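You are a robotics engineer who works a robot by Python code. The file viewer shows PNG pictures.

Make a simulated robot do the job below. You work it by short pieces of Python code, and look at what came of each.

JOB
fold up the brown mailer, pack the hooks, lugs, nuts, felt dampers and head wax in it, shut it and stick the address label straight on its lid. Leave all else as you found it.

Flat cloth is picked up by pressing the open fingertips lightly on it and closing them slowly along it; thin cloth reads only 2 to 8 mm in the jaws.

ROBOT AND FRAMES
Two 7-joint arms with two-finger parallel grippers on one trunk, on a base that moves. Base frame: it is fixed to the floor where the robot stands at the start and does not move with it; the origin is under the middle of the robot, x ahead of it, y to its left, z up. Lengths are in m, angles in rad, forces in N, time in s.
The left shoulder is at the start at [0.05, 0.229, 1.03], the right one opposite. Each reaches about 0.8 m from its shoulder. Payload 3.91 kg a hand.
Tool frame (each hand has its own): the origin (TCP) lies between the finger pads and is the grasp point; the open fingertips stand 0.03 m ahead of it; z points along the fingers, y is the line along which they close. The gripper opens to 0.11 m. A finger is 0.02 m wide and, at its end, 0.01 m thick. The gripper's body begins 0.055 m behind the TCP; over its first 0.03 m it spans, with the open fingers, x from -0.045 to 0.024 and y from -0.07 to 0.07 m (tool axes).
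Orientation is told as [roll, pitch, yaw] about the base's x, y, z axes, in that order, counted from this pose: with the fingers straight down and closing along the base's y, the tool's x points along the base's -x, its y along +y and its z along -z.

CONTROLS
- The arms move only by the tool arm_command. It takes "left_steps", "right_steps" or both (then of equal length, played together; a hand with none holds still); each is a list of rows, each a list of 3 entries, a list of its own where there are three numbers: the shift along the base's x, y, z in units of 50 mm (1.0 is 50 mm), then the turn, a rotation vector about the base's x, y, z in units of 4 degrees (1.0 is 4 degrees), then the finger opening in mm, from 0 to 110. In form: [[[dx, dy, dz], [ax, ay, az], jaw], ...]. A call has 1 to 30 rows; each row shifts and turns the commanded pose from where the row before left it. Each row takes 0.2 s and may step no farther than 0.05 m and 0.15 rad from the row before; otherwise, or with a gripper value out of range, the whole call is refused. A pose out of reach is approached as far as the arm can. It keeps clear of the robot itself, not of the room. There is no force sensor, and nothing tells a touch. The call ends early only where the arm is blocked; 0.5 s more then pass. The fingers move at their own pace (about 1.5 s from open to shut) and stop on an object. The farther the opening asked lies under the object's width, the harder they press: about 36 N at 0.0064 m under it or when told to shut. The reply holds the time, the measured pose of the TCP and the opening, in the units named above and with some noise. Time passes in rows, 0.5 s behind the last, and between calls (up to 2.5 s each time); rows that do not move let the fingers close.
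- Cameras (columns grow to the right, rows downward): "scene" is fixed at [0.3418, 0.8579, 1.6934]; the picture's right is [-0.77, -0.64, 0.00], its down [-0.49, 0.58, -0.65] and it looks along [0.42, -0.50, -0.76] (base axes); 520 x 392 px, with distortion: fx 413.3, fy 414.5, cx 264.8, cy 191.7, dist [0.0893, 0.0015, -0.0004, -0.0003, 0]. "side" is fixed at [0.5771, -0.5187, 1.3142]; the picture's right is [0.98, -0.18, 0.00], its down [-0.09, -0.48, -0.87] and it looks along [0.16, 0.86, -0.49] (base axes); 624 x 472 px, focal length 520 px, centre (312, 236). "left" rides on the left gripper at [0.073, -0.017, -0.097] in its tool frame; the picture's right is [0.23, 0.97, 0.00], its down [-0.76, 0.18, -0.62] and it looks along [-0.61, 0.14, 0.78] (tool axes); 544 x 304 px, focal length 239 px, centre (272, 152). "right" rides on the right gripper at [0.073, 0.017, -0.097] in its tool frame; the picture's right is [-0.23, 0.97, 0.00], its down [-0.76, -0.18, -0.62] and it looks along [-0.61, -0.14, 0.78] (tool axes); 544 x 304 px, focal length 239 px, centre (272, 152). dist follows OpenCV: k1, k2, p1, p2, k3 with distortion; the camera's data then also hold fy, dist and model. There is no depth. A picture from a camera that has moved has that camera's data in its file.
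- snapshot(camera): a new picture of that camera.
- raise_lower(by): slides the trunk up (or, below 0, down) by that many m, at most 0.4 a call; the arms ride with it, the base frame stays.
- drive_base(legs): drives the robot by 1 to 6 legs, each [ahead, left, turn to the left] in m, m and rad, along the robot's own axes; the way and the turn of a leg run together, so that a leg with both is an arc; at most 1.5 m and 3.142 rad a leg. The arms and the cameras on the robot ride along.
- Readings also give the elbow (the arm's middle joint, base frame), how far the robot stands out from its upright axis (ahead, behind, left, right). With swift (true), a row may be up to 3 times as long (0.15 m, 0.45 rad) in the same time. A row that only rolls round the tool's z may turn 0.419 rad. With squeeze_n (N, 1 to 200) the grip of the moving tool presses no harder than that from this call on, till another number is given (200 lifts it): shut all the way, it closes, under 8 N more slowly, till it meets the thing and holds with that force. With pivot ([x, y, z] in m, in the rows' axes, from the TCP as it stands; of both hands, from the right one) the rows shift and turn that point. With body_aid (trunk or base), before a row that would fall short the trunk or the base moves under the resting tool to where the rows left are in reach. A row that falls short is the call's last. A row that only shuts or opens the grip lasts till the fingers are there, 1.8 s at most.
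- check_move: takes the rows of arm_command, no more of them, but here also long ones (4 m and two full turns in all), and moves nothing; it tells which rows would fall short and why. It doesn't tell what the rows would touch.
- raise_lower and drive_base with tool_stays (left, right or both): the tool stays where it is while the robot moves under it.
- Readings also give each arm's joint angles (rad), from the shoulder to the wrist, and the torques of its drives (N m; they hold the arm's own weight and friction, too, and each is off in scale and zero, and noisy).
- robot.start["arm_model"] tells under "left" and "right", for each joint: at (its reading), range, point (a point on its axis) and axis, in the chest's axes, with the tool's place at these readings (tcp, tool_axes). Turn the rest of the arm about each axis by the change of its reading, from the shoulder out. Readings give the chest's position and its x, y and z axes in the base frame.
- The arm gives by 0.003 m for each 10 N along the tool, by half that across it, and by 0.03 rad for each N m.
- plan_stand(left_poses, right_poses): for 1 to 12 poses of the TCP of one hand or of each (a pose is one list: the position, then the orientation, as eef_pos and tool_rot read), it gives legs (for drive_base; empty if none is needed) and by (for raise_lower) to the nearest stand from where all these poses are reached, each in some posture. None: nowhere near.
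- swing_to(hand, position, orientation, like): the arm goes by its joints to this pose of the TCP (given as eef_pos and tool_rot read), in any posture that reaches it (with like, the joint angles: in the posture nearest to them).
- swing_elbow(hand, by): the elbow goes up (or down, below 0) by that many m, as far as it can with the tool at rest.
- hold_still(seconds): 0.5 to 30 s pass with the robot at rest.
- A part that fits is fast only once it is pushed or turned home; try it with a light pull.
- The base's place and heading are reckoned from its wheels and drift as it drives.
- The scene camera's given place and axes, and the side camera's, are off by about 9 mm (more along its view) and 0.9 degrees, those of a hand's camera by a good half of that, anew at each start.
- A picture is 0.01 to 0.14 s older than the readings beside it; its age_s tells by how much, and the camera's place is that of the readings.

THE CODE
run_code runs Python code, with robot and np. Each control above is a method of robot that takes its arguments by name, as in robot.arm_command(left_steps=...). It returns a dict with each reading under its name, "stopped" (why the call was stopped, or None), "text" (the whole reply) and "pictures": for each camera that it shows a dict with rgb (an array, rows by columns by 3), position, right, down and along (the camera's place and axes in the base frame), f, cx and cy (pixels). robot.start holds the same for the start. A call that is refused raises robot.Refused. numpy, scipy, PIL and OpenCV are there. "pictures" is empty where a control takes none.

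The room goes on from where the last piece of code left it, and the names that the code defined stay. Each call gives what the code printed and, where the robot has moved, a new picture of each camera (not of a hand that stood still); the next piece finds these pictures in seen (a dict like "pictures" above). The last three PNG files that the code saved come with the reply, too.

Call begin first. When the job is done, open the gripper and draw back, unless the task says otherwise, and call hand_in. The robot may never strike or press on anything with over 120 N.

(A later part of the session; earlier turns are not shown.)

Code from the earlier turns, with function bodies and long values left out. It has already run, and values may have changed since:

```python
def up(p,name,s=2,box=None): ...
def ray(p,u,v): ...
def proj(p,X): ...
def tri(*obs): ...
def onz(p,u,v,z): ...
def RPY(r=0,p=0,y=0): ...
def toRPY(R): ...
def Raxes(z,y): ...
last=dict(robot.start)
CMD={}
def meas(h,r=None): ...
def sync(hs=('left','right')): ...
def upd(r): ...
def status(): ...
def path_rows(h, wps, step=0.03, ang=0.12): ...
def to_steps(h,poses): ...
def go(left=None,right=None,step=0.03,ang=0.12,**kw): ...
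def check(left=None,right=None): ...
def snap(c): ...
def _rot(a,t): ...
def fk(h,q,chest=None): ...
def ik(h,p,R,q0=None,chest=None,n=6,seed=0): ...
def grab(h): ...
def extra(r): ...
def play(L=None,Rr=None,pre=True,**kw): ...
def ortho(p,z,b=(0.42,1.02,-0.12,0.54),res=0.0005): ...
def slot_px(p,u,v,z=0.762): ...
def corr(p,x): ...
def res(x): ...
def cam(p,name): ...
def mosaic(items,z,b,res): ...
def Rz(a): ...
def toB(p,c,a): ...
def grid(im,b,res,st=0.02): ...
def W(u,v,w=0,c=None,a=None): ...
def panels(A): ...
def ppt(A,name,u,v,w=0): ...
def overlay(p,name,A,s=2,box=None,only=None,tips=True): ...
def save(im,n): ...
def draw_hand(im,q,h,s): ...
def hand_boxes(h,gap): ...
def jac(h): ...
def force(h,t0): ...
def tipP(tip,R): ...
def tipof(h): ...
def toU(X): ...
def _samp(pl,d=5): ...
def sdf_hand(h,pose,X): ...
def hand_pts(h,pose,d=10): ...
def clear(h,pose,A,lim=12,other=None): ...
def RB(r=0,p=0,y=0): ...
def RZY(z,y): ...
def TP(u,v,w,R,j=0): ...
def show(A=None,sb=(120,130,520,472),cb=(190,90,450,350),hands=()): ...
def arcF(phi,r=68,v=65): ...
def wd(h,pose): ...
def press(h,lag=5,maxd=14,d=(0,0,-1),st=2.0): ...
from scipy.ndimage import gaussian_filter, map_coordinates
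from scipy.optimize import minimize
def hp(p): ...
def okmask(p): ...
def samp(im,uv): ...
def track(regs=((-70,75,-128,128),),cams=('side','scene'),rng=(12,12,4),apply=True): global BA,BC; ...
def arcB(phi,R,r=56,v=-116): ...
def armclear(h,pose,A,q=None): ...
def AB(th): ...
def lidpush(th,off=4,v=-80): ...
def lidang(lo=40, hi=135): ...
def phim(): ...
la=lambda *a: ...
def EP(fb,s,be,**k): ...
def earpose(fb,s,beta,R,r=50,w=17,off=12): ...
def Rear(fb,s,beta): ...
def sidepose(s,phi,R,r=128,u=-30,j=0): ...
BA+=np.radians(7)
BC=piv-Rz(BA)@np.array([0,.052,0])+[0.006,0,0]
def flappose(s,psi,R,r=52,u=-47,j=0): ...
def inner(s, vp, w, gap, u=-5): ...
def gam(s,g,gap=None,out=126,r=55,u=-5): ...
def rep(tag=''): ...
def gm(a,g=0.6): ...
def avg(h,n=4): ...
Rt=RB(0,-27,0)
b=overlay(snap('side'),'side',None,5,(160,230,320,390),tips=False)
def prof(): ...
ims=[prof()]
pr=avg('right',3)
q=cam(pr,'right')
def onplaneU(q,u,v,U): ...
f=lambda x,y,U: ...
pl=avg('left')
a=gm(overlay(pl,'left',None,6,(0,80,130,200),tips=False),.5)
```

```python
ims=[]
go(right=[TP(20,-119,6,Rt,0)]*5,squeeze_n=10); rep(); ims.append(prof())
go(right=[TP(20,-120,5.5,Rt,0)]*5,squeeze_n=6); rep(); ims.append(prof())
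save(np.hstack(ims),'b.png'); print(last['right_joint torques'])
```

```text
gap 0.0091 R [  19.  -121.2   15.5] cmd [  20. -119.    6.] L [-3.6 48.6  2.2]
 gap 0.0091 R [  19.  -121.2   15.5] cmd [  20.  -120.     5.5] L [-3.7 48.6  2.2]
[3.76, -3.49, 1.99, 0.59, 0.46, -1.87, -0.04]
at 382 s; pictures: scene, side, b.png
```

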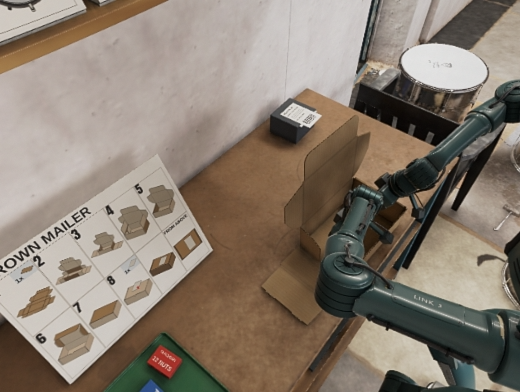

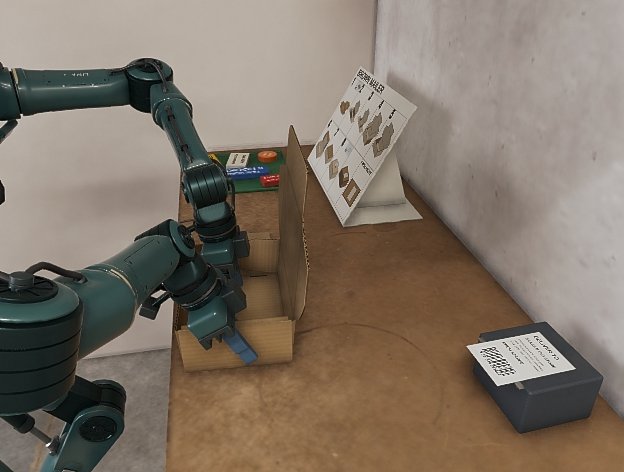

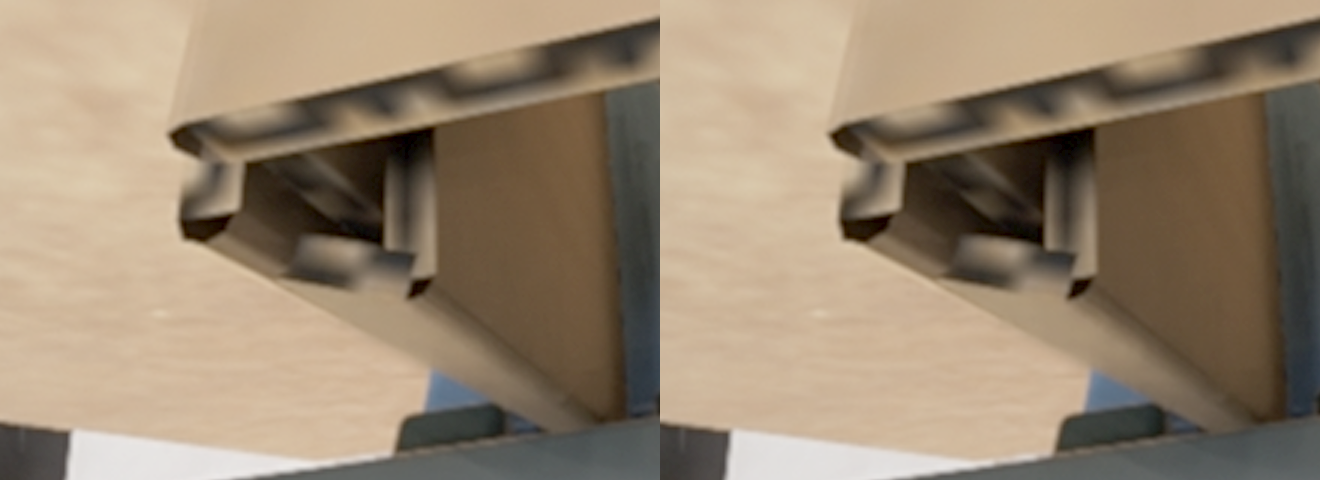

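```python
def raw(h,poses,**kw):
    r=upd(robot.arm_command(**{h+'_steps':to_steps(h,poses)},**kw)); CMD[h]=list(poses[-1])
    if r['stopped'] or extra(r): print('NOTE',r['stopped'],extra(r)); sync()
    return r
raw('right',[TP(20,-120,w,Rt,0) for w in (1,-4,-4,7,8)],squeeze_n=8); rep()
save(prof(),'b.png'); status()
```

```text
gap 0.0094 R [  18.3 -119.5   12.1] cmd [  20. -120.    8.] L [-3.6 48.6  2.1]
left pos [0.5729 0.2425 0.794 ] rpy [ 0.1 -8.3 -8.3] gap 0.07 err mm [2.8 2.  8.1] q [ 1.55  0.34 -1.9   1.64  1.38 -1.18  1.22] elb [0.4538, 0.5173, 1.077]
right pos [0.5795 0.0737 0.8011] rpy [ -0.1 -26.9  -2.2] gap 0.0094 err mm [-1.6  0.7  4.2] q [ 1.46  0.64 -1.86  1.96 -2.28  1.24 -1.59] elb [0.4177, -0.2003, 1.06]
t 382.6 base [0.1074, 0.1982, 0.006] chest [0.1063, 0.1986, 1.0945]
at 383 s; pictures: scene, right, side, b.png
```

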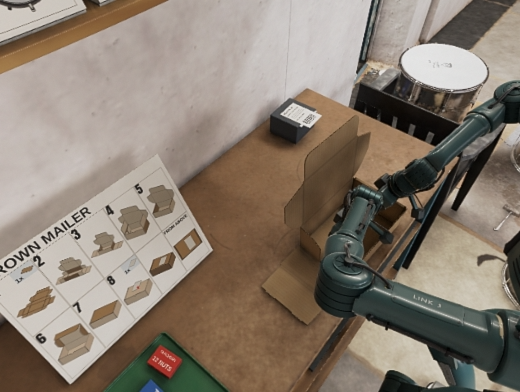

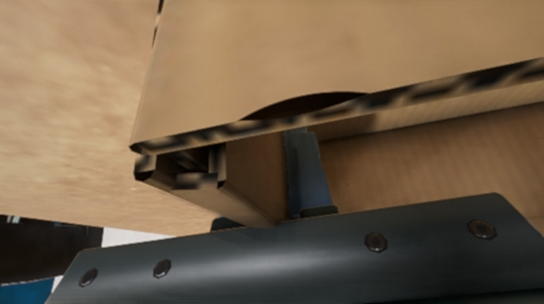

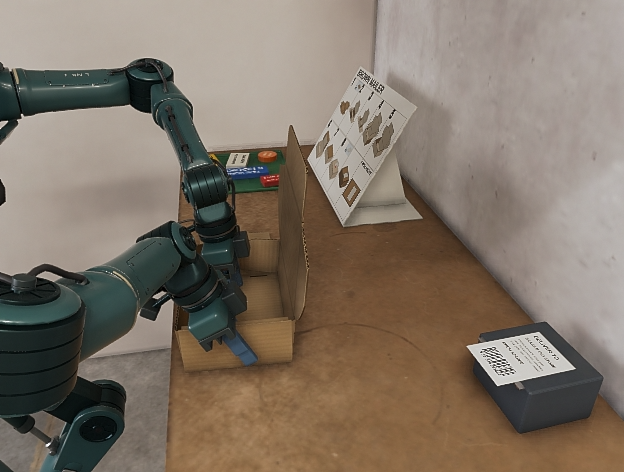

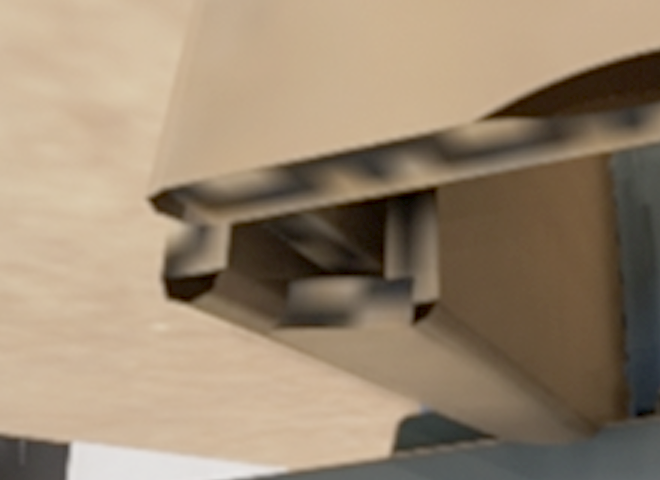

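```python
a0=gm(overlay(avg('right',2),'right',None,6,(120,100,250,220),tips=False),.6)
raw('right',[TP(20,-120,w,Rt,0) for w in (0,-7,-7,5,6)],squeeze_n=8); rep()
pr=avg('right',3); q=cam(pr,'right')
a1=gm(overlay(pr,'right',None,6,(120,100,250,220),tips=False),.6)
pl=avg('left'); a=gm(overlay(pl,'left',None,6,(0,80,100,200),tips=False),.5)
save(np.hstack([a0,a1,a]),'b.png')
```

```text
gap 0.0095 R [  19.5 -120.7   12.1] cmd [  20. -120.    6.] L [-3.6 48.6  2.1]
at 384 s; pictures: scene, side
```

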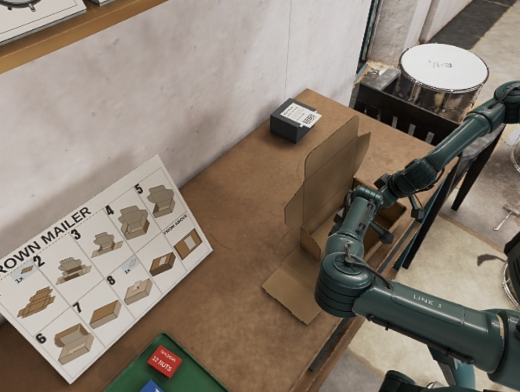

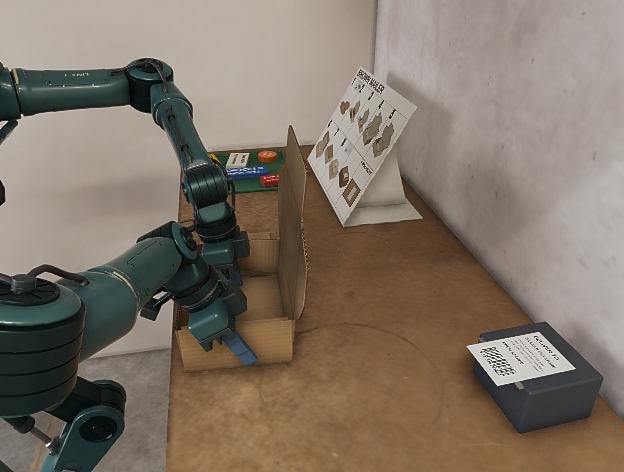

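View /workdir/runs/start0/b.png

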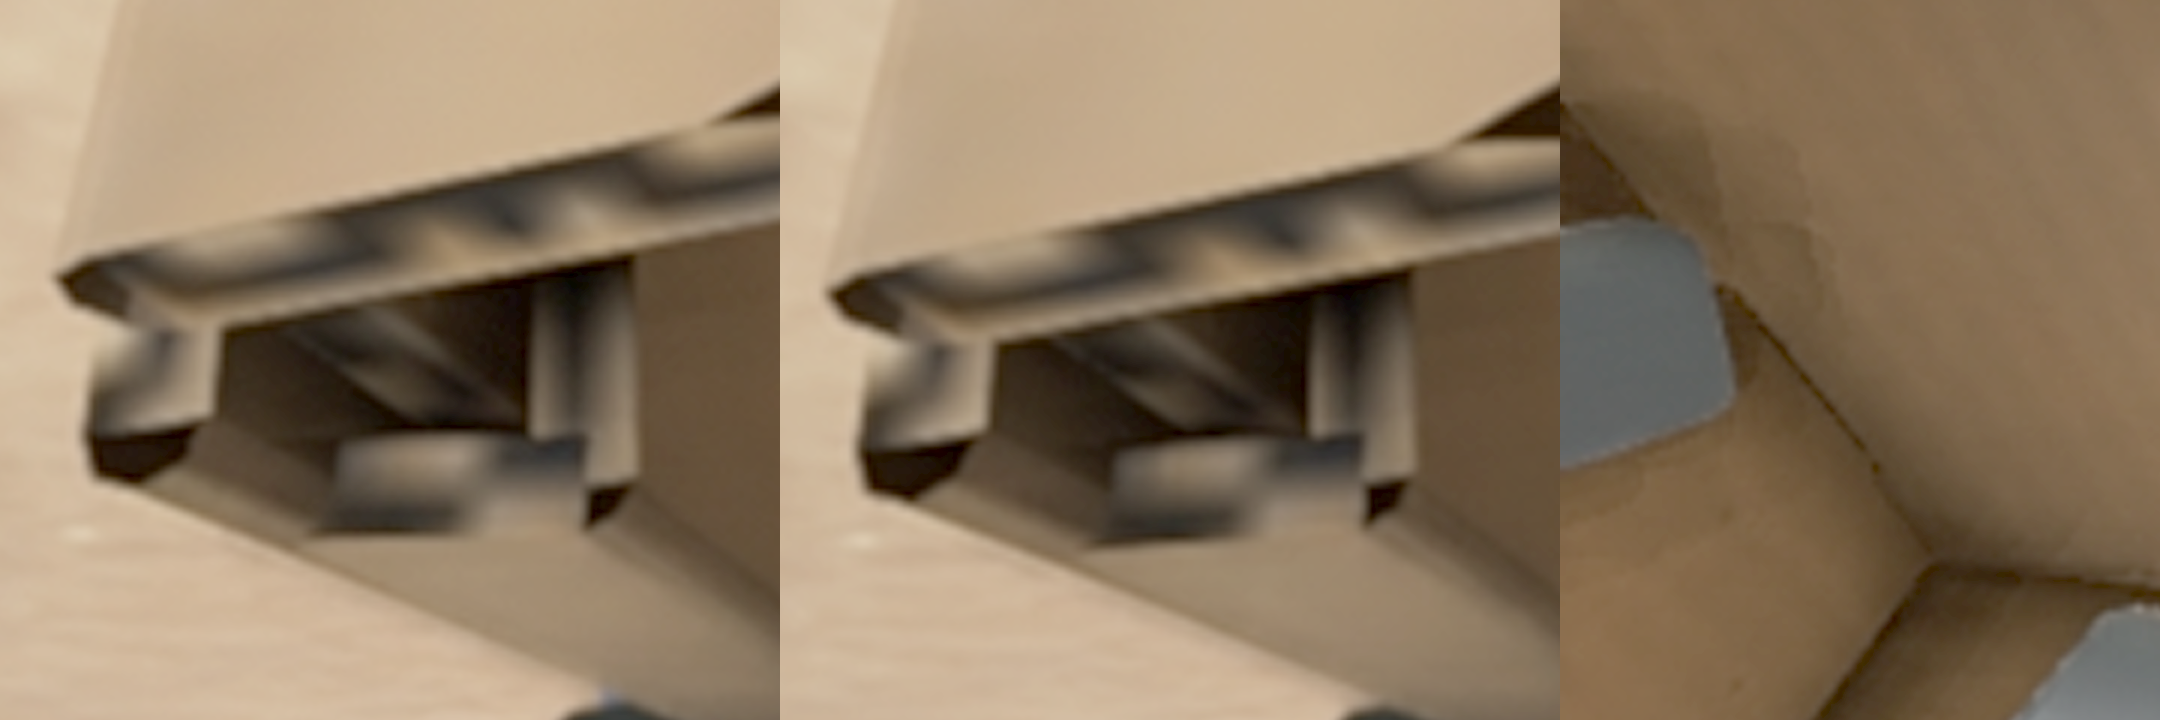

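```python
robot.hold_still(seconds=4)
go(right=[TP(20,-120,8,Rt,16)]*2,squeeze_n=200); rep()
go(right=[TP(20,-120,16,Rt,30)]*2); rep()
a=gm(overlay(avg('left'),'left',None,4,(0,60,150,220),tips=False),.5)
go(right=[TP(20,-118,95,Rt,34)],step=0.015)
robot.hold_still(seconds=2)
b=gm(overlay(avg('left'),'left',None,4,(0,60,150,220),tips=False),.5)
save(np.hstack([a,b]),'b.png')
```

```text
gap 0.0154 R [  18.1 -118.    13.1] cmd [  20. -120.    8.] L [-3.7 48.6  2.1]
 gap 0.0303 R [  19.2 -116.6   18. ] cmd [  20. -120.   16.] L [-3.7 48.6  2.1]
at 393 s; pictures: scene, right, side, b.png
```

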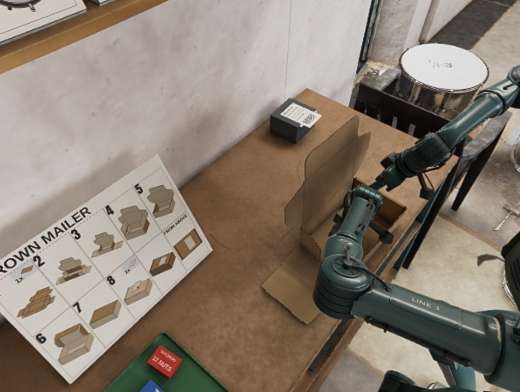

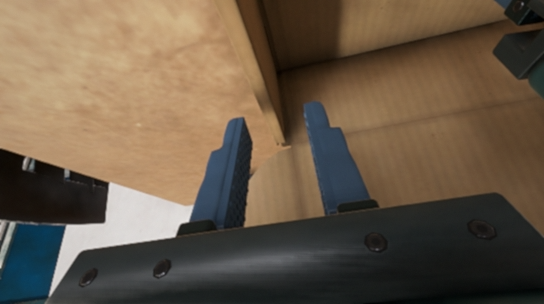

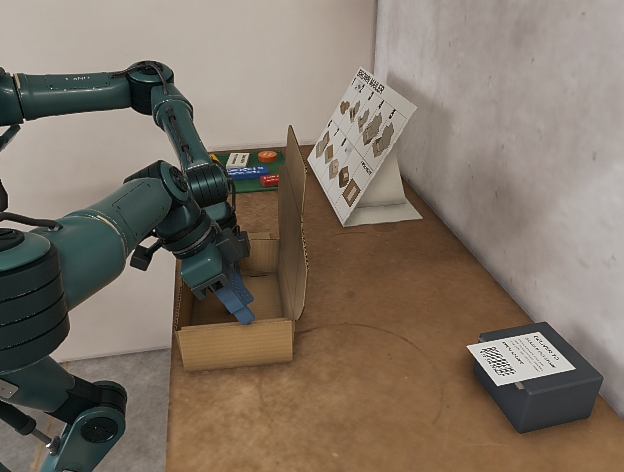

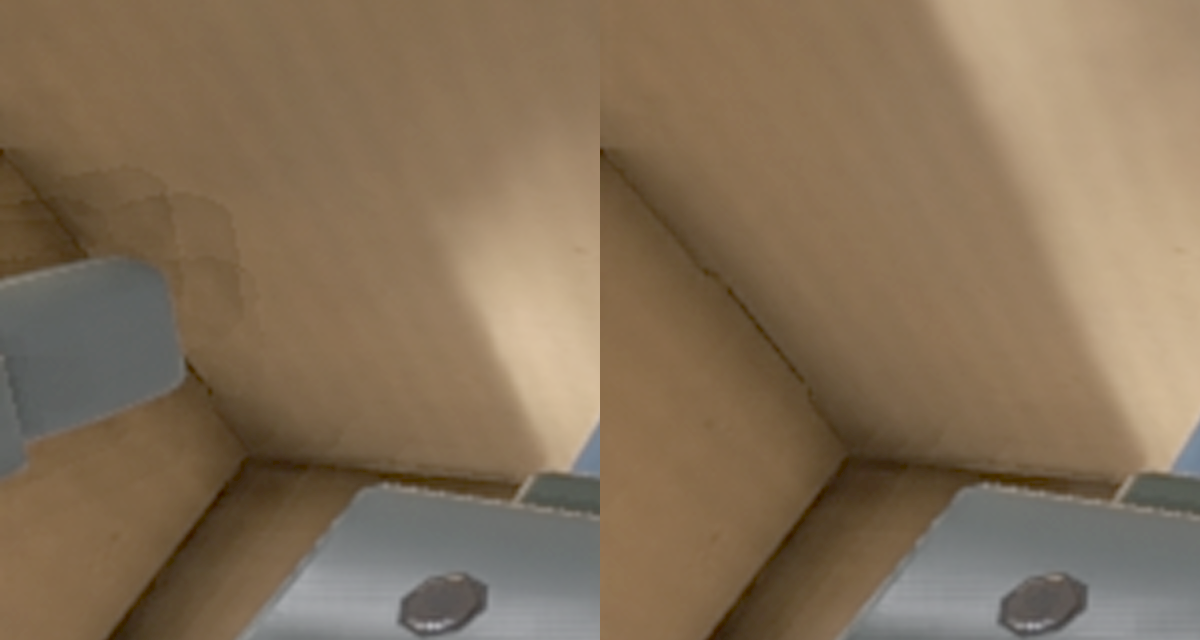

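```python
A={'F':86,'B':85,'BR':90,'FR':90,'BL':80,'FL':81,'SR':90,'PR':90,'IR':90}
sync(['left'])
go(left=[TP(-3,49,110,RB(0,-8,-6),70),TP(-10,200,130,RB(0,20,45),0),TP(-5,320,70,RB(0,45,90),0)],step=0.03)
track(((-85,85,-100,292),),rng=(3,3,1))
go(right=[TP(0,-120,100,RB(),36),TP(0,-120,25,RB(),36)],step=0.02)
go(right=[TP(0,-120,25,RB(),14)]); go(right=[TP(0,-120,25,RB(),0)]); rep()
go(right=[TP(0,-120,85,RB(),0)],step=0.012); rep()
show(None)
```

```text
track shift [-5.2   0.61 -0.8 ] score 0.59
BC [0.5739 0.1938 0.7622] BA -2.86
 gap 0.0091 R [  -3.  -117.2   25.1] cmd [   0. -120.   25.] L [ -6.8 316.7  63.3]
 gap 0.0091 R [  -1.9 -117.8   85.8] cmd [   0. -120.   85.] L [ -6.8 316.7  63.3]
at 403 s; pictures: scene, right, left, side, a.png
```

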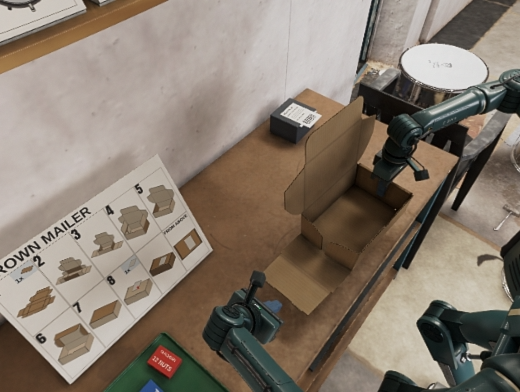

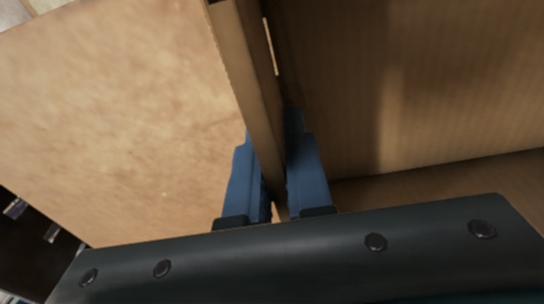

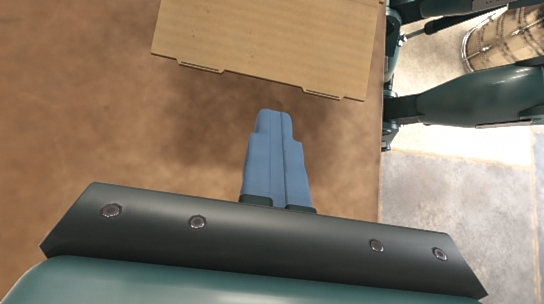

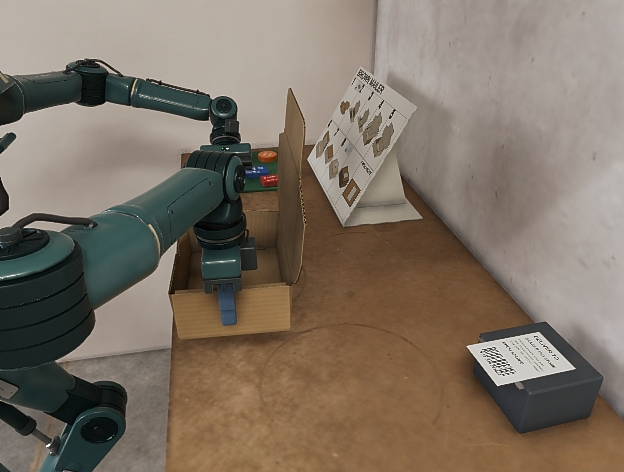

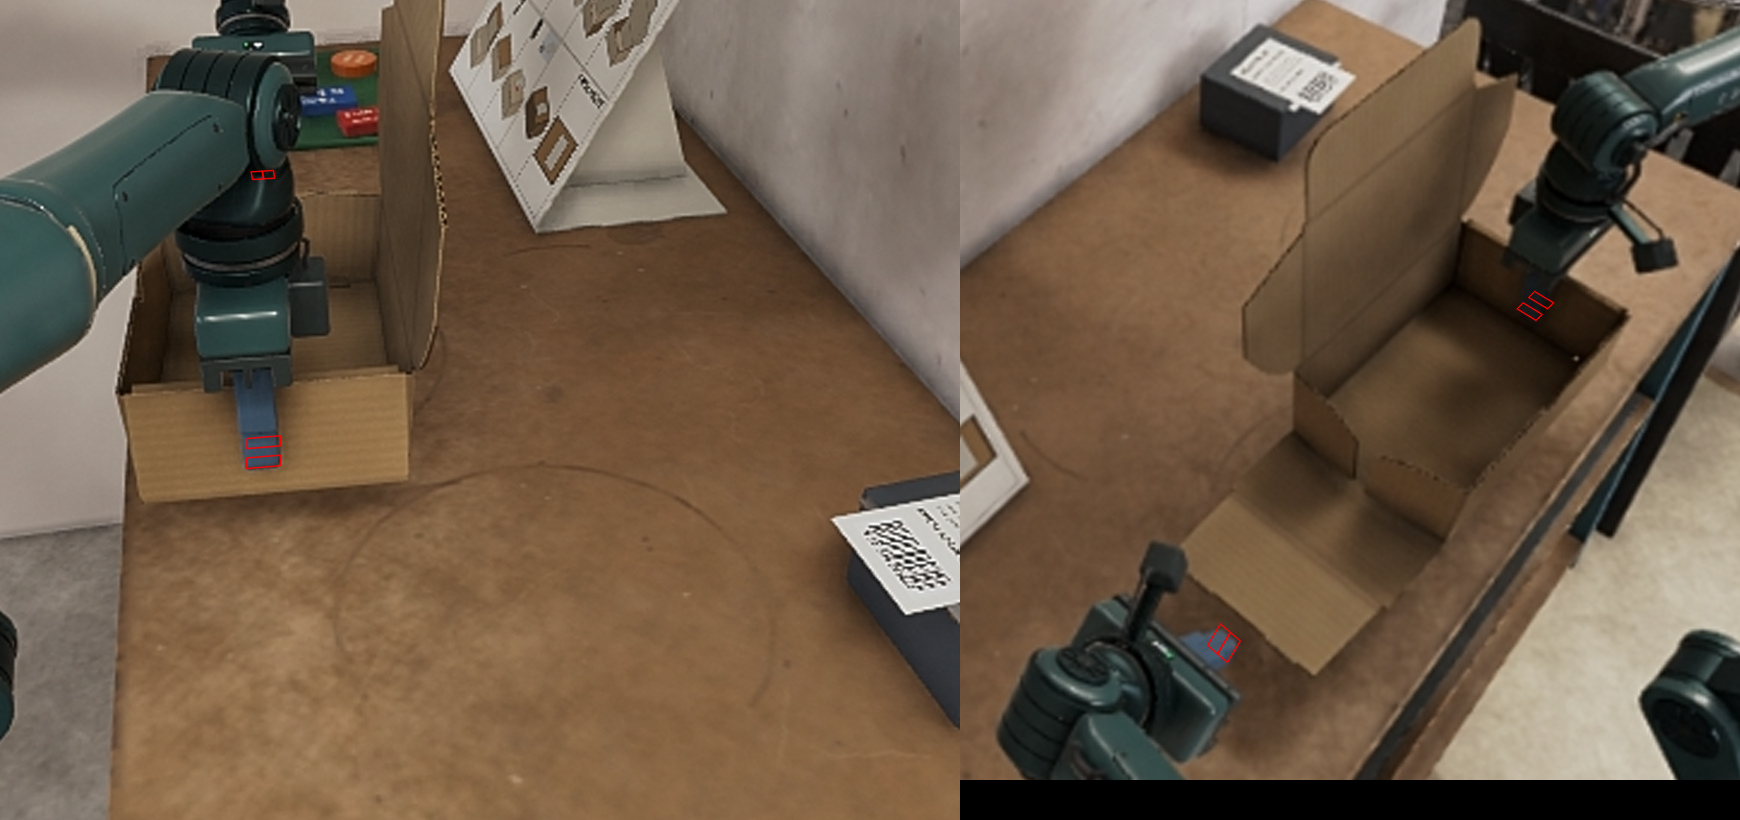

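```python
sync(['left'])
RsL=RB(0,45,90)
go(left=[TP(-3,315,15,RsL),TP(-3,262,15,RsL)],step=0.015)
go(right=[TP(0,-120,25,RB(),0)],step=0.01)
go(right=[TP(0,-120,25,RB(),34)]); go(right=[TP(0,-119,105,RB(),34)],step=0.02)
Rh=RB(0,-8,0)
go(right=[TP(0,-48,105,Rh,70),TP(0,-48,30,Rh,70)],step=0.025); go(right=[TP(0,-48,2,Rh,70)],step=0.008); press('right',6)
show({**A,'SL':10},hands=('left',))
```

```text
right press: tip [ -2.5 -46.4   2.6] lag 6.6 F [  4.1   4.2 -11.6]
at 413 s; pictures: scene, right, left, side, a.png, left.png
```

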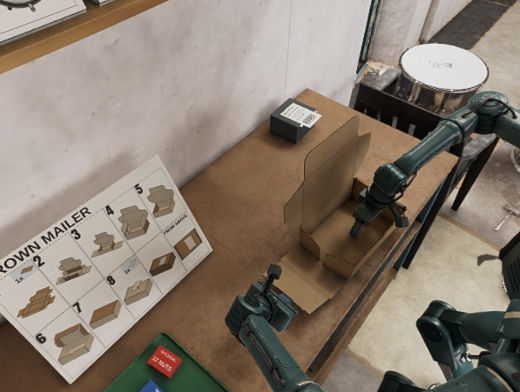

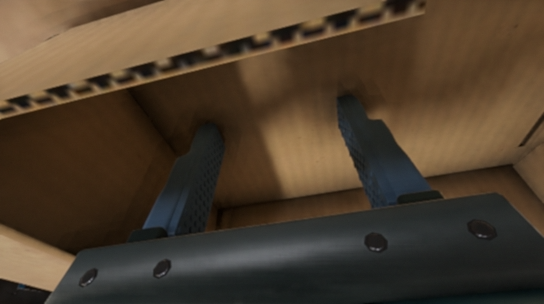

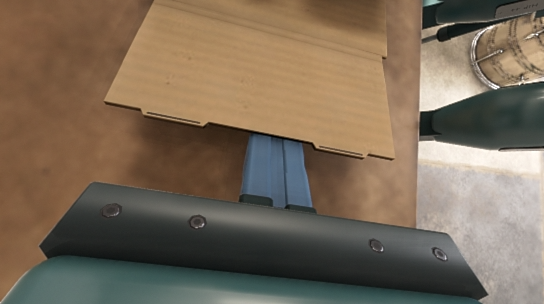

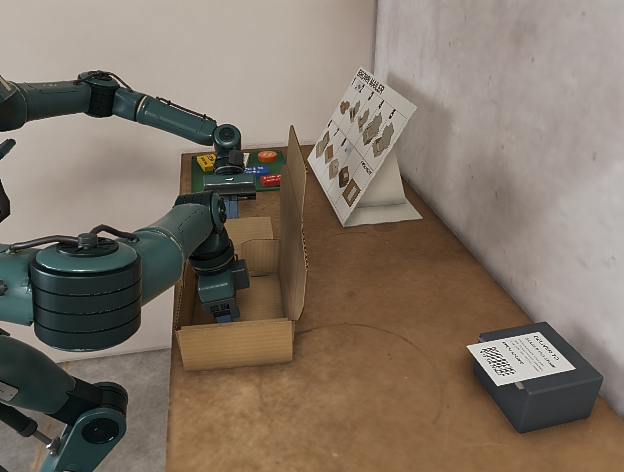

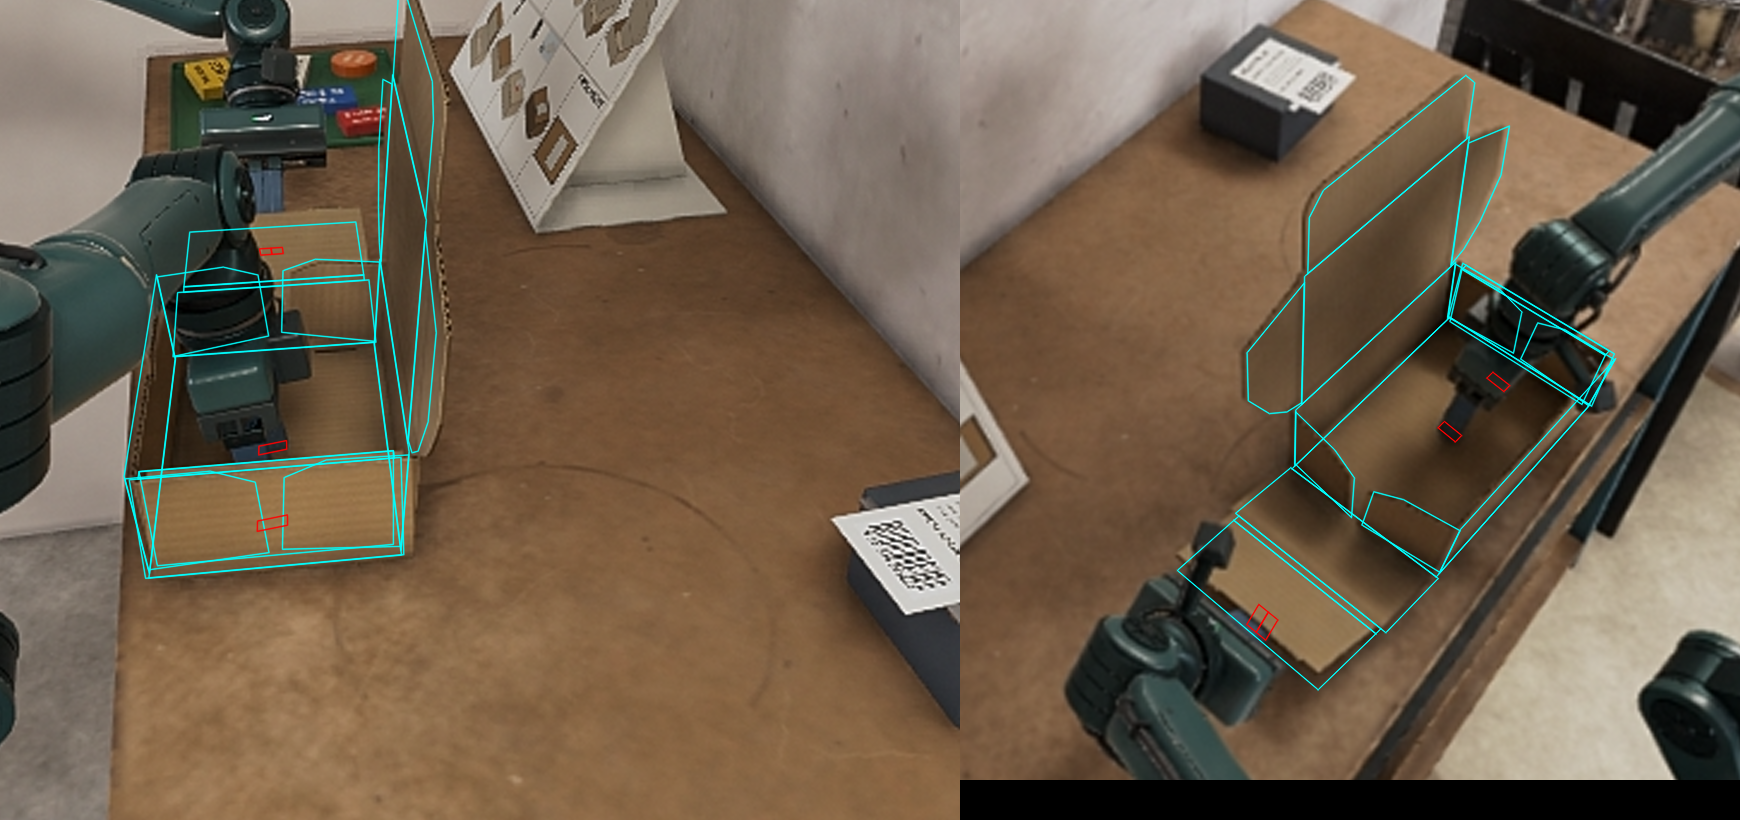

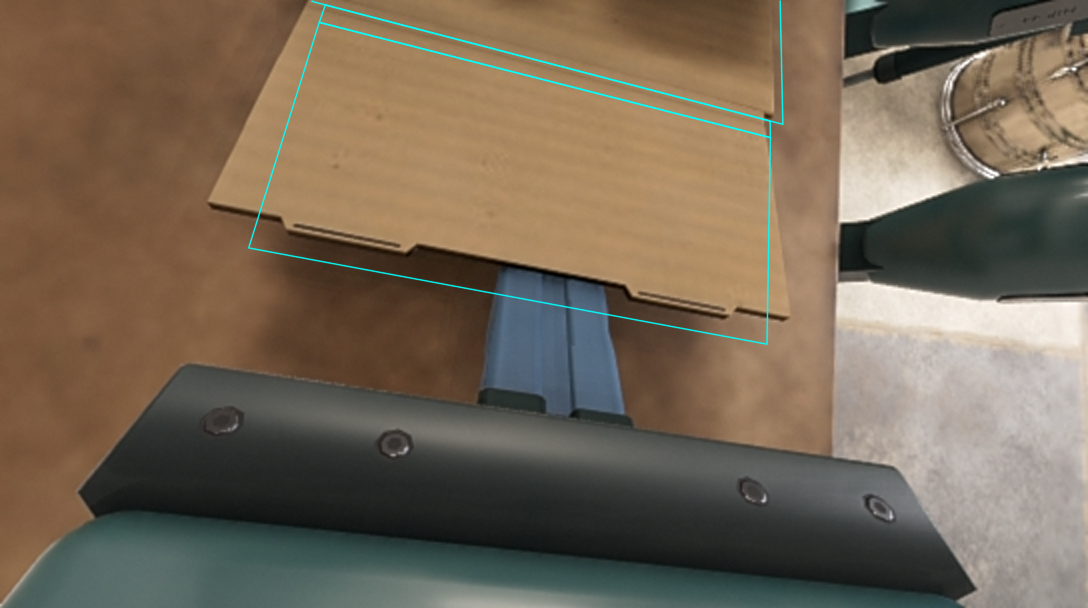

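```python
def edgefit(E,rng=(8,8,2),apply=True,pics=None):
    # E: {cam:[(p0,p1),...]} in box mm
    global BC,BA
    D=[]
    for n,L in E.items():
        p=pics[n] if pics else avg(n,2); q=cam(p,n); g=gaussian_filter(np.log(p['rgb'].astype(float)+25),(0.9,0.9,0))
        gy,gx=np.gradient(g,axis=(0,1)); U=[];N=[]
        for a,b in L:
            a,b=np.array(a,float),np.array(b,float); k=int(np.linalg.norm(b-a)/4); X=a+(b-a)*np.linspace(.05,.95,k)[:,None]
            e=np.diff(proj(q,[W(*a),W(*b)]),axis=0)[0]; e/=np.linalg.norm(e); U.append(X); N.append(np.tile([-e[1],e[0]],(k,1)))
        D.append((q,gx,gy,np.vstack(U)/1000,np.vstack(N)))
    def sc(x):
        s=0
        for q,gx,gy,U,N in D:
            uv=proj(q,U@Rz(BA+np.radians(x[2])).T+BC+[x[0]/1000,x[1]/1000,0])
            G=np.stack([samp(gx[...,c],uv)*N[:,0]+samp(gy[...,c],uv)*N[:,1] for c in range(3)],1)
            s+=np.minimum(np.linalg.norm(G,axis=1),0.15).sum()
        return -s
    G=[(a,b,c) for a in np.arange(-rng[0],rng[0]+1,2) for b in np.arange(-rng[1],rng[1]+1,2) for c in np.arange(-rng[2],rng[2]+.1,.67)]
    x=min(G,key=sc); r=minimize(sc,x,method='Nelder-Mead',options=dict(initial_simplex=np.array(x)+np.vstack([np.zeros(3),np.diag([1,1,.4])]),xatol=.05))
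    print('edgefit shift',r.x.round(2),'score %.3f'%(-r.fun/sum(len(d[3]) for d in D)))
    if apply: BC=BC+[r.x[0]/1000,r.x[1]/1000,0]; BA=BA+np.radians(r.x[2]); print('BC',BC,'BA %.2f'%np.degrees(BA))
E1={'side':[((-81,-125,-2),(80,-125,-2)),((-81,-125,0),(-81,-125,75)),((80.5,-125,0),(80.5,-125,75)),((-76,-116,78),(76,-116,78))],
    'scene':[((-81,-120,-2),(-81,120,-2)),((-76,-125,77),(76,-125,77))]}
edgefit(E1)
go(left=[TP(-3,262,24,RsL)]+[sidepose(1,ph,RsL,u=-3,r=np.interp(ph,[20,48],[136,128])) for ph in (20,28,36,44,52,60,68,76,84,90,96)],step=0.01)
go(left=[flappose(1,ps,RsL,u=-3) for ps in (25,35,45,55,65,75,85)],step=0.01)
robot.hold_still(seconds=2)
edgefit(E1,rng=(4,4,1.4))
A.update(BL=90,FL=90)
show({**A,'SL':90,'PL':50,'IL':50},hands=('left',))
```

```text
edgefit shift [ 5.72  1.12 -0.19] score 0.122
BC [0.5796 0.1949 0.7622] BA -3.05
edgefit shift [0.07 0.13 0.04] score 0.125
BC [0.5797 0.1951 0.7622] BA -3.01
at 423 s; pictures: scene, left, side, a.png, left.png
```

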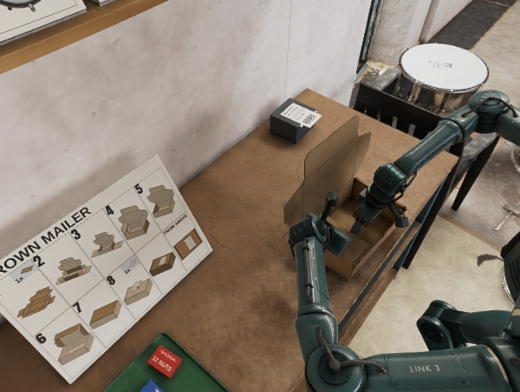

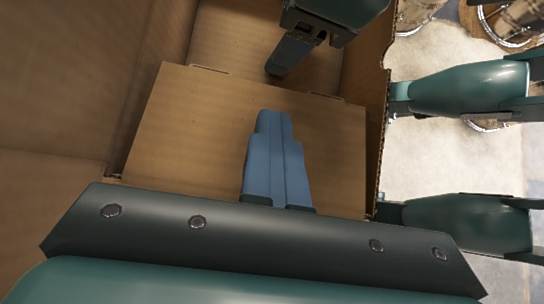

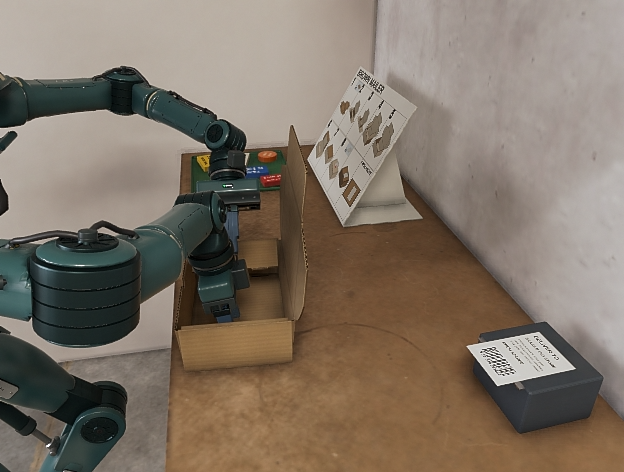

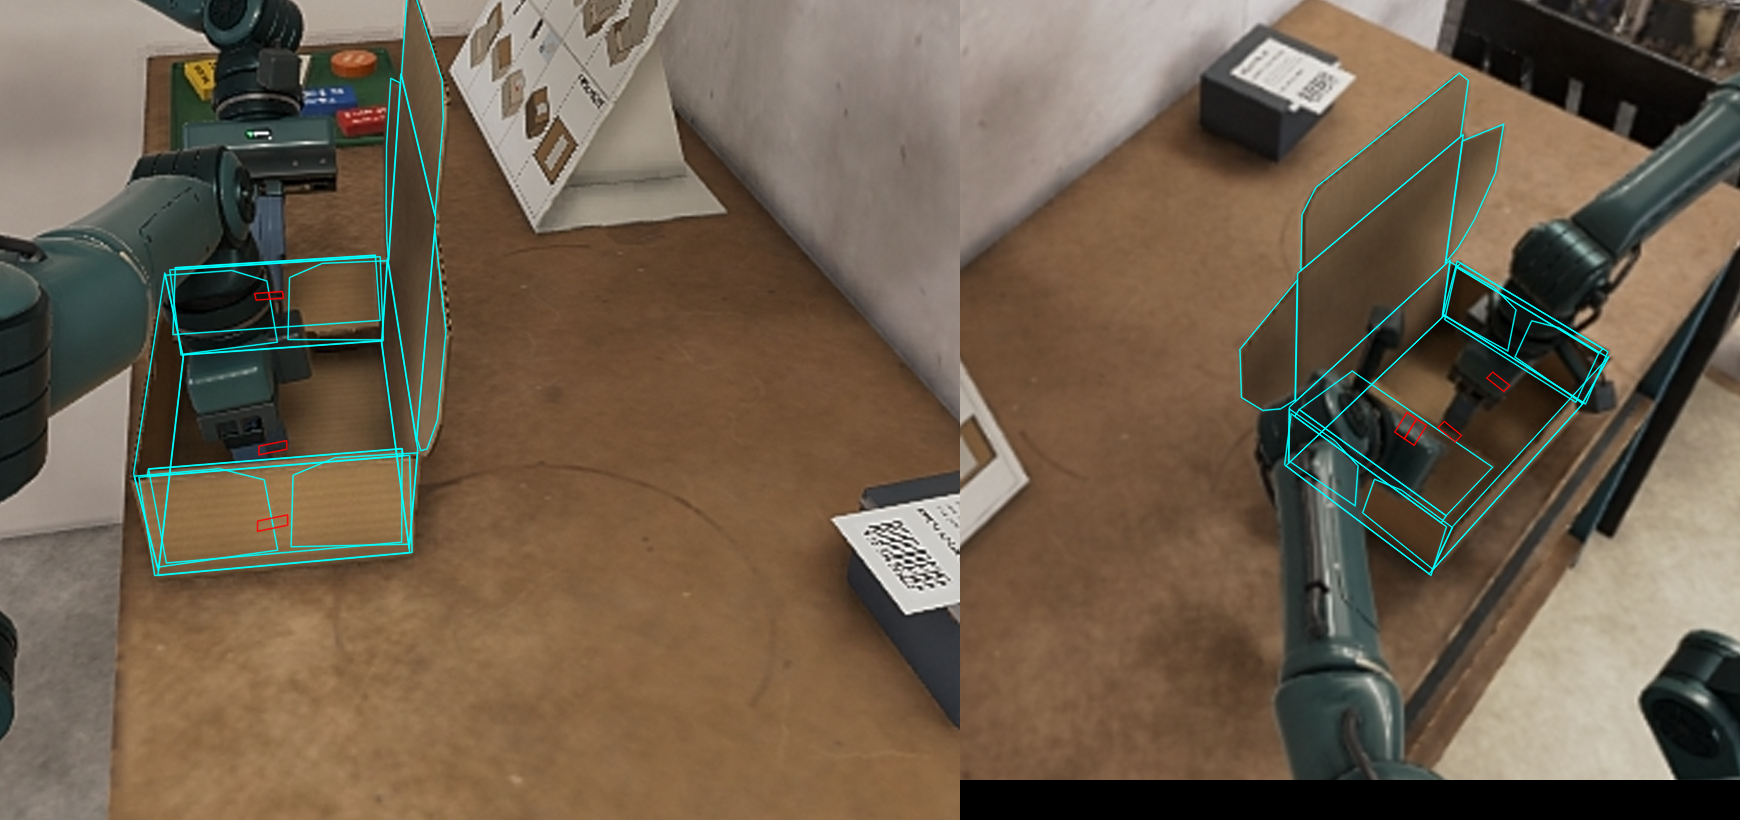

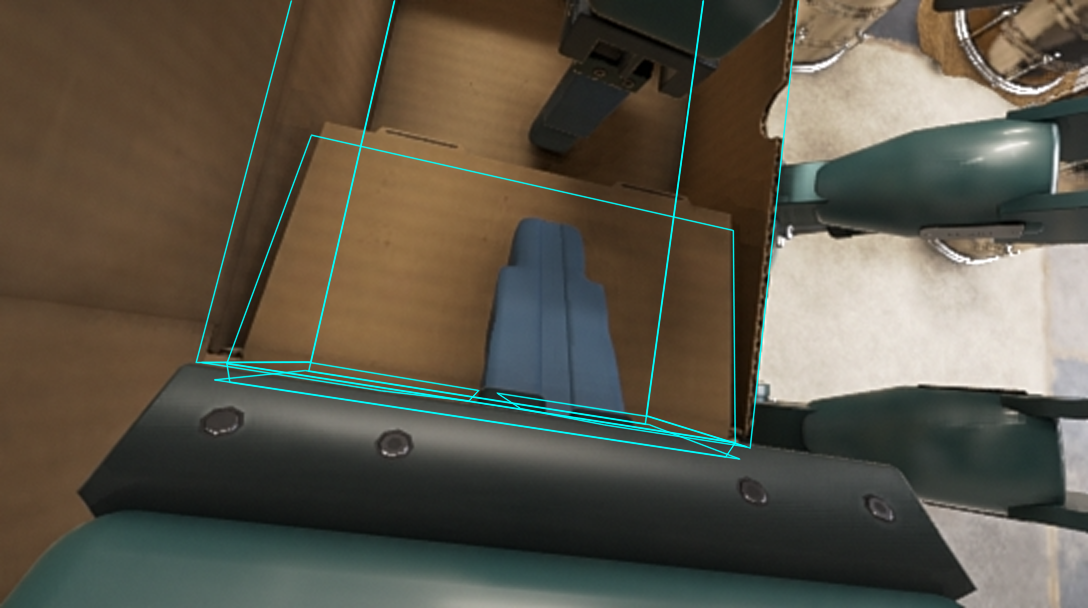

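```python
BC=BC+[-0.001,-0.002,0]
def rep(h,tag=''): 
    o='left' if h=='right' else 'right'
    print(tag,'gap',last[h+'_finger_gap'],toU(tipof(h)).round(1),'cmd',toU(CMD[h][0]+CMD[h][1][:,2]*.03).round(1),'other',toU(tipof(o)).round(1))
go(left=[flappose(1,ps,RsL,r=54,u=-3) for ps in (75,60,45,30,15)]+[sidepose(1,ph,RsL,u=-3,r=132) for ph in (88,78,68)],step=0.012)
go(left=[TP(-10,225,140,RsL),TP(-10,215,160,RB(0,15,40),60),inner(1,150,140,80)])
a=overlay(snap('left'),'left',{**A,'SL':62,'PL':30,'IL':30},1.5,tips=False,only=['SL','PL','IL','base','F','B'])
st2=[inner(1,138,127,80),inner(1,118,126,80),inner(1,97,120,80),inner(1,78,107,80),inner(1,67,92,80),gam(1,0,80)]
go(left=st2,step=0.01); rep('left')
go(left=[gam(1,12,80)],step=0.006); go(left=[gam(1,24,72)],step=0.006); rep('left')
b=overlay(snap('left'),'left',{**A,'SL':90,'PL':57,'IL':57},1.5,tips=False,only=['SL','PL','IL','base','F','B'])
save(np.hstack([a,b]),'b.png')
```

```text
gap 0.0795 [ -6.4 102.7  77.6] cmd [ -5. 102.  78.] other [ -7.2 -45.8   2.6]
 gap 0.0717 [ -5.8 103.3  55.7] cmd [ -5.  102.1  55.5] other [ -7.2 -45.8   2.6]
at 437 s; pictures: scene, left, side, b.png
```

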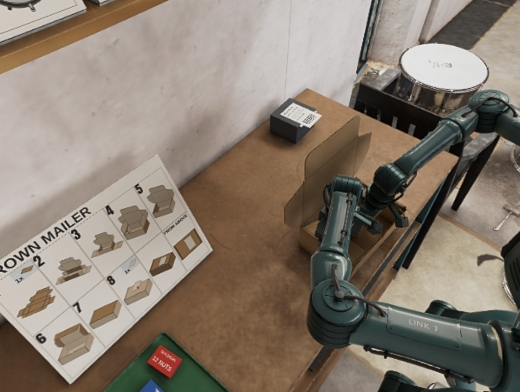

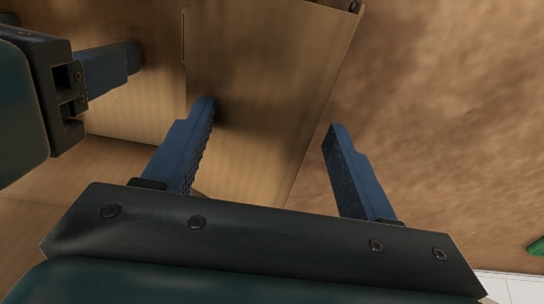

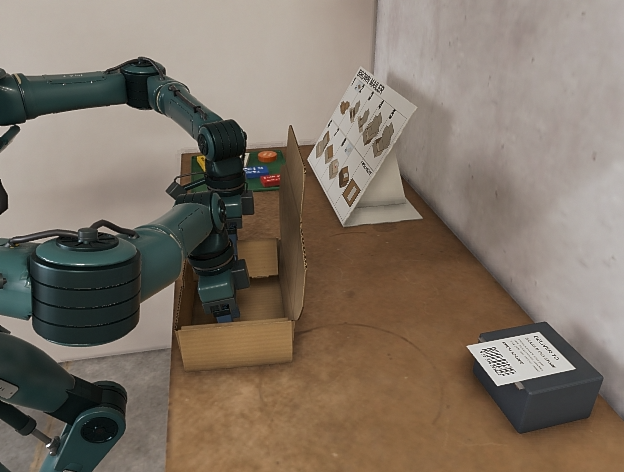

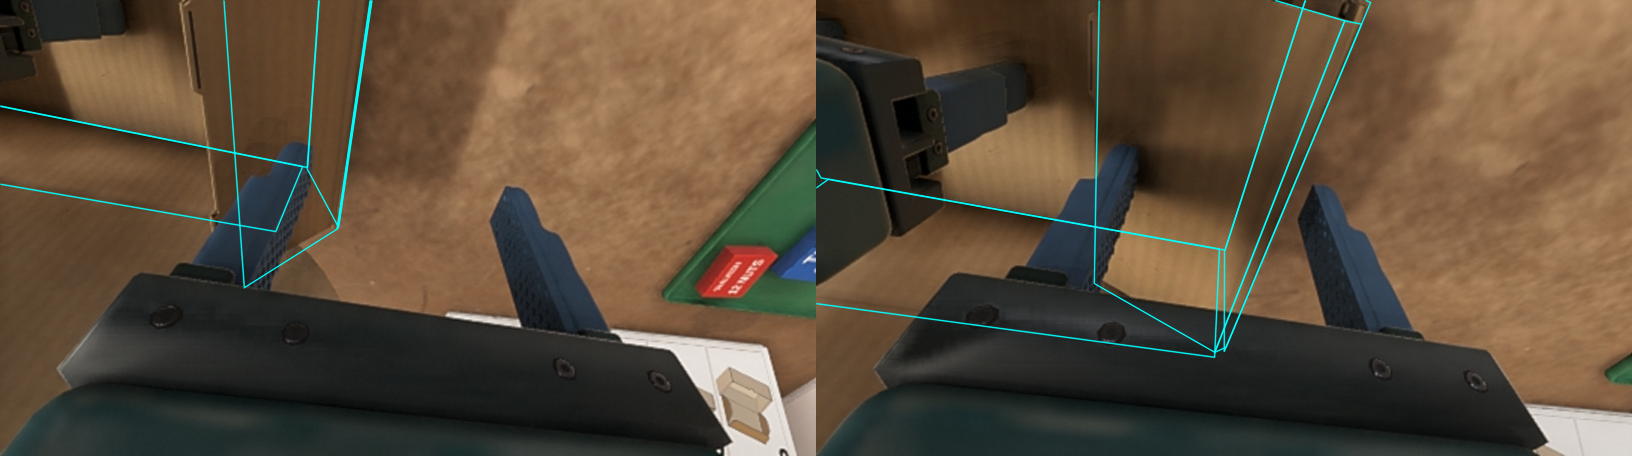

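```python
for g in (33,41,49,56,63):
    po=gam(1,g,out=125.5); go(left=[po,po],step=0.02)
rep('left')
Rt=RB(0,-27,0)
go(left=[TP(5,108,24,RB(0,-12,0),36),TP(20,108,19,Rt,36)],step=0.01,ang=0.06); rep('left')
go(left=[TP(20,110.5,14,Rt,29)]*2); rep('left')
go(left=[TP(20,112,16,Rt,26)]*2); rep('left')
go(left=[TP(20,116,20,Rt,15),TP(20,119,21,Rt,0),TP(20,119,21,Rt,0)]); rep('left')
def profL(): return gm(overlay(avg('left',2),'left',None,4,(250,80,450,240),tips=False),.6)
a=profL(); b=gm(overlay(avg('right'),'right',None,4,(394,60,544,220),tips=False),.5)
save(np.hstack([a,b]),'b.png')
```

```text
gap 0.0333 [ -4.9 110.6  28.7] cmd [ -5.  108.1  28.2] other [ -7.2 -45.8   2.6]
 gap 0.0359 [ 19.2 108.9  19.6] cmd [ 20. 108.  19.] other [ -7.1 -45.7   2.6]
 gap 0.029 [ 20.  110.9  17.8] cmd [ 20.  110.5  14. ] other [ -7.  -45.7   2.7]
 gap 0.0274 [ 21.5 112.2  17.1] cmd [ 20. 112.  16.] other [ -7.1 -45.7   2.6]
 gap 0.0095 [ 20.2 120.6  19. ] cmd [ 20. 119.  21.] other [ -7.4 -43.2   1.4]
at 445 s; pictures: scene, left, side, b.png
```

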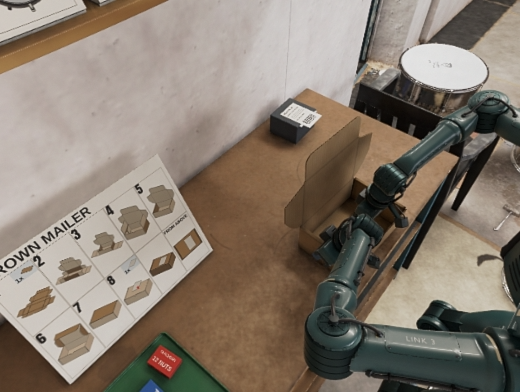

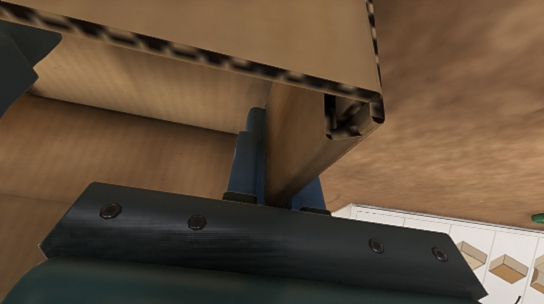

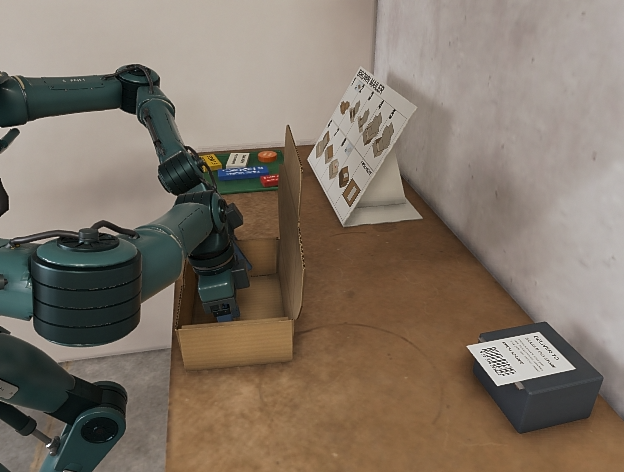

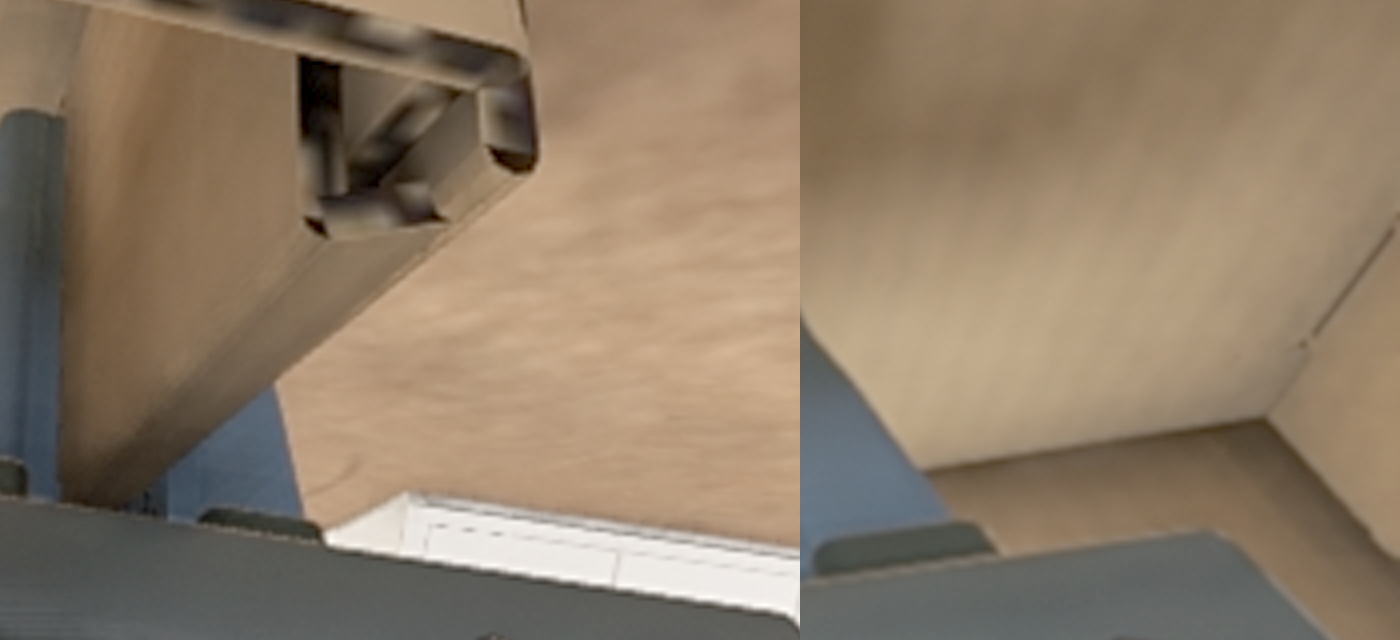

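```python
go(left=[TP(20,120.5,17,Rt,0)]*3,squeeze_n=8); rep('left')
raw('left',[TP(20,120.5,w,Rt,0) for w in (12,7,1,-4,-4,7,8)],squeeze_n=8); rep('left'); a=profL()
raw('left',[TP(20,120.5,w,Rt,0) for w in (0,-7,-7,5,6)],squeeze_n=8); rep('left'); a2=profL()
b=gm(overlay(avg('right'),'right',None,4,(444,60,544,220),tips=False),.5)
save(np.hstack([a,a2,b]),'b.png')
```

```text
gap 0.0096 [ 20.7 122.2  18.8] cmd [ 20.  120.5  17. ] other [ -7.3 -43.3   1.5]
 gap 0.0096 [ 20.1 121.6  12.1] cmd [ 20.  120.5   8. ] other [ -7.3 -43.4   1.5]
 gap 0.0096 [ 20.5 121.6  10.8] cmd [ 20.  120.5   6. ] other [ -7.5 -43.3   1.4]
at 448 s; pictures: scene, left, side, b.png
```

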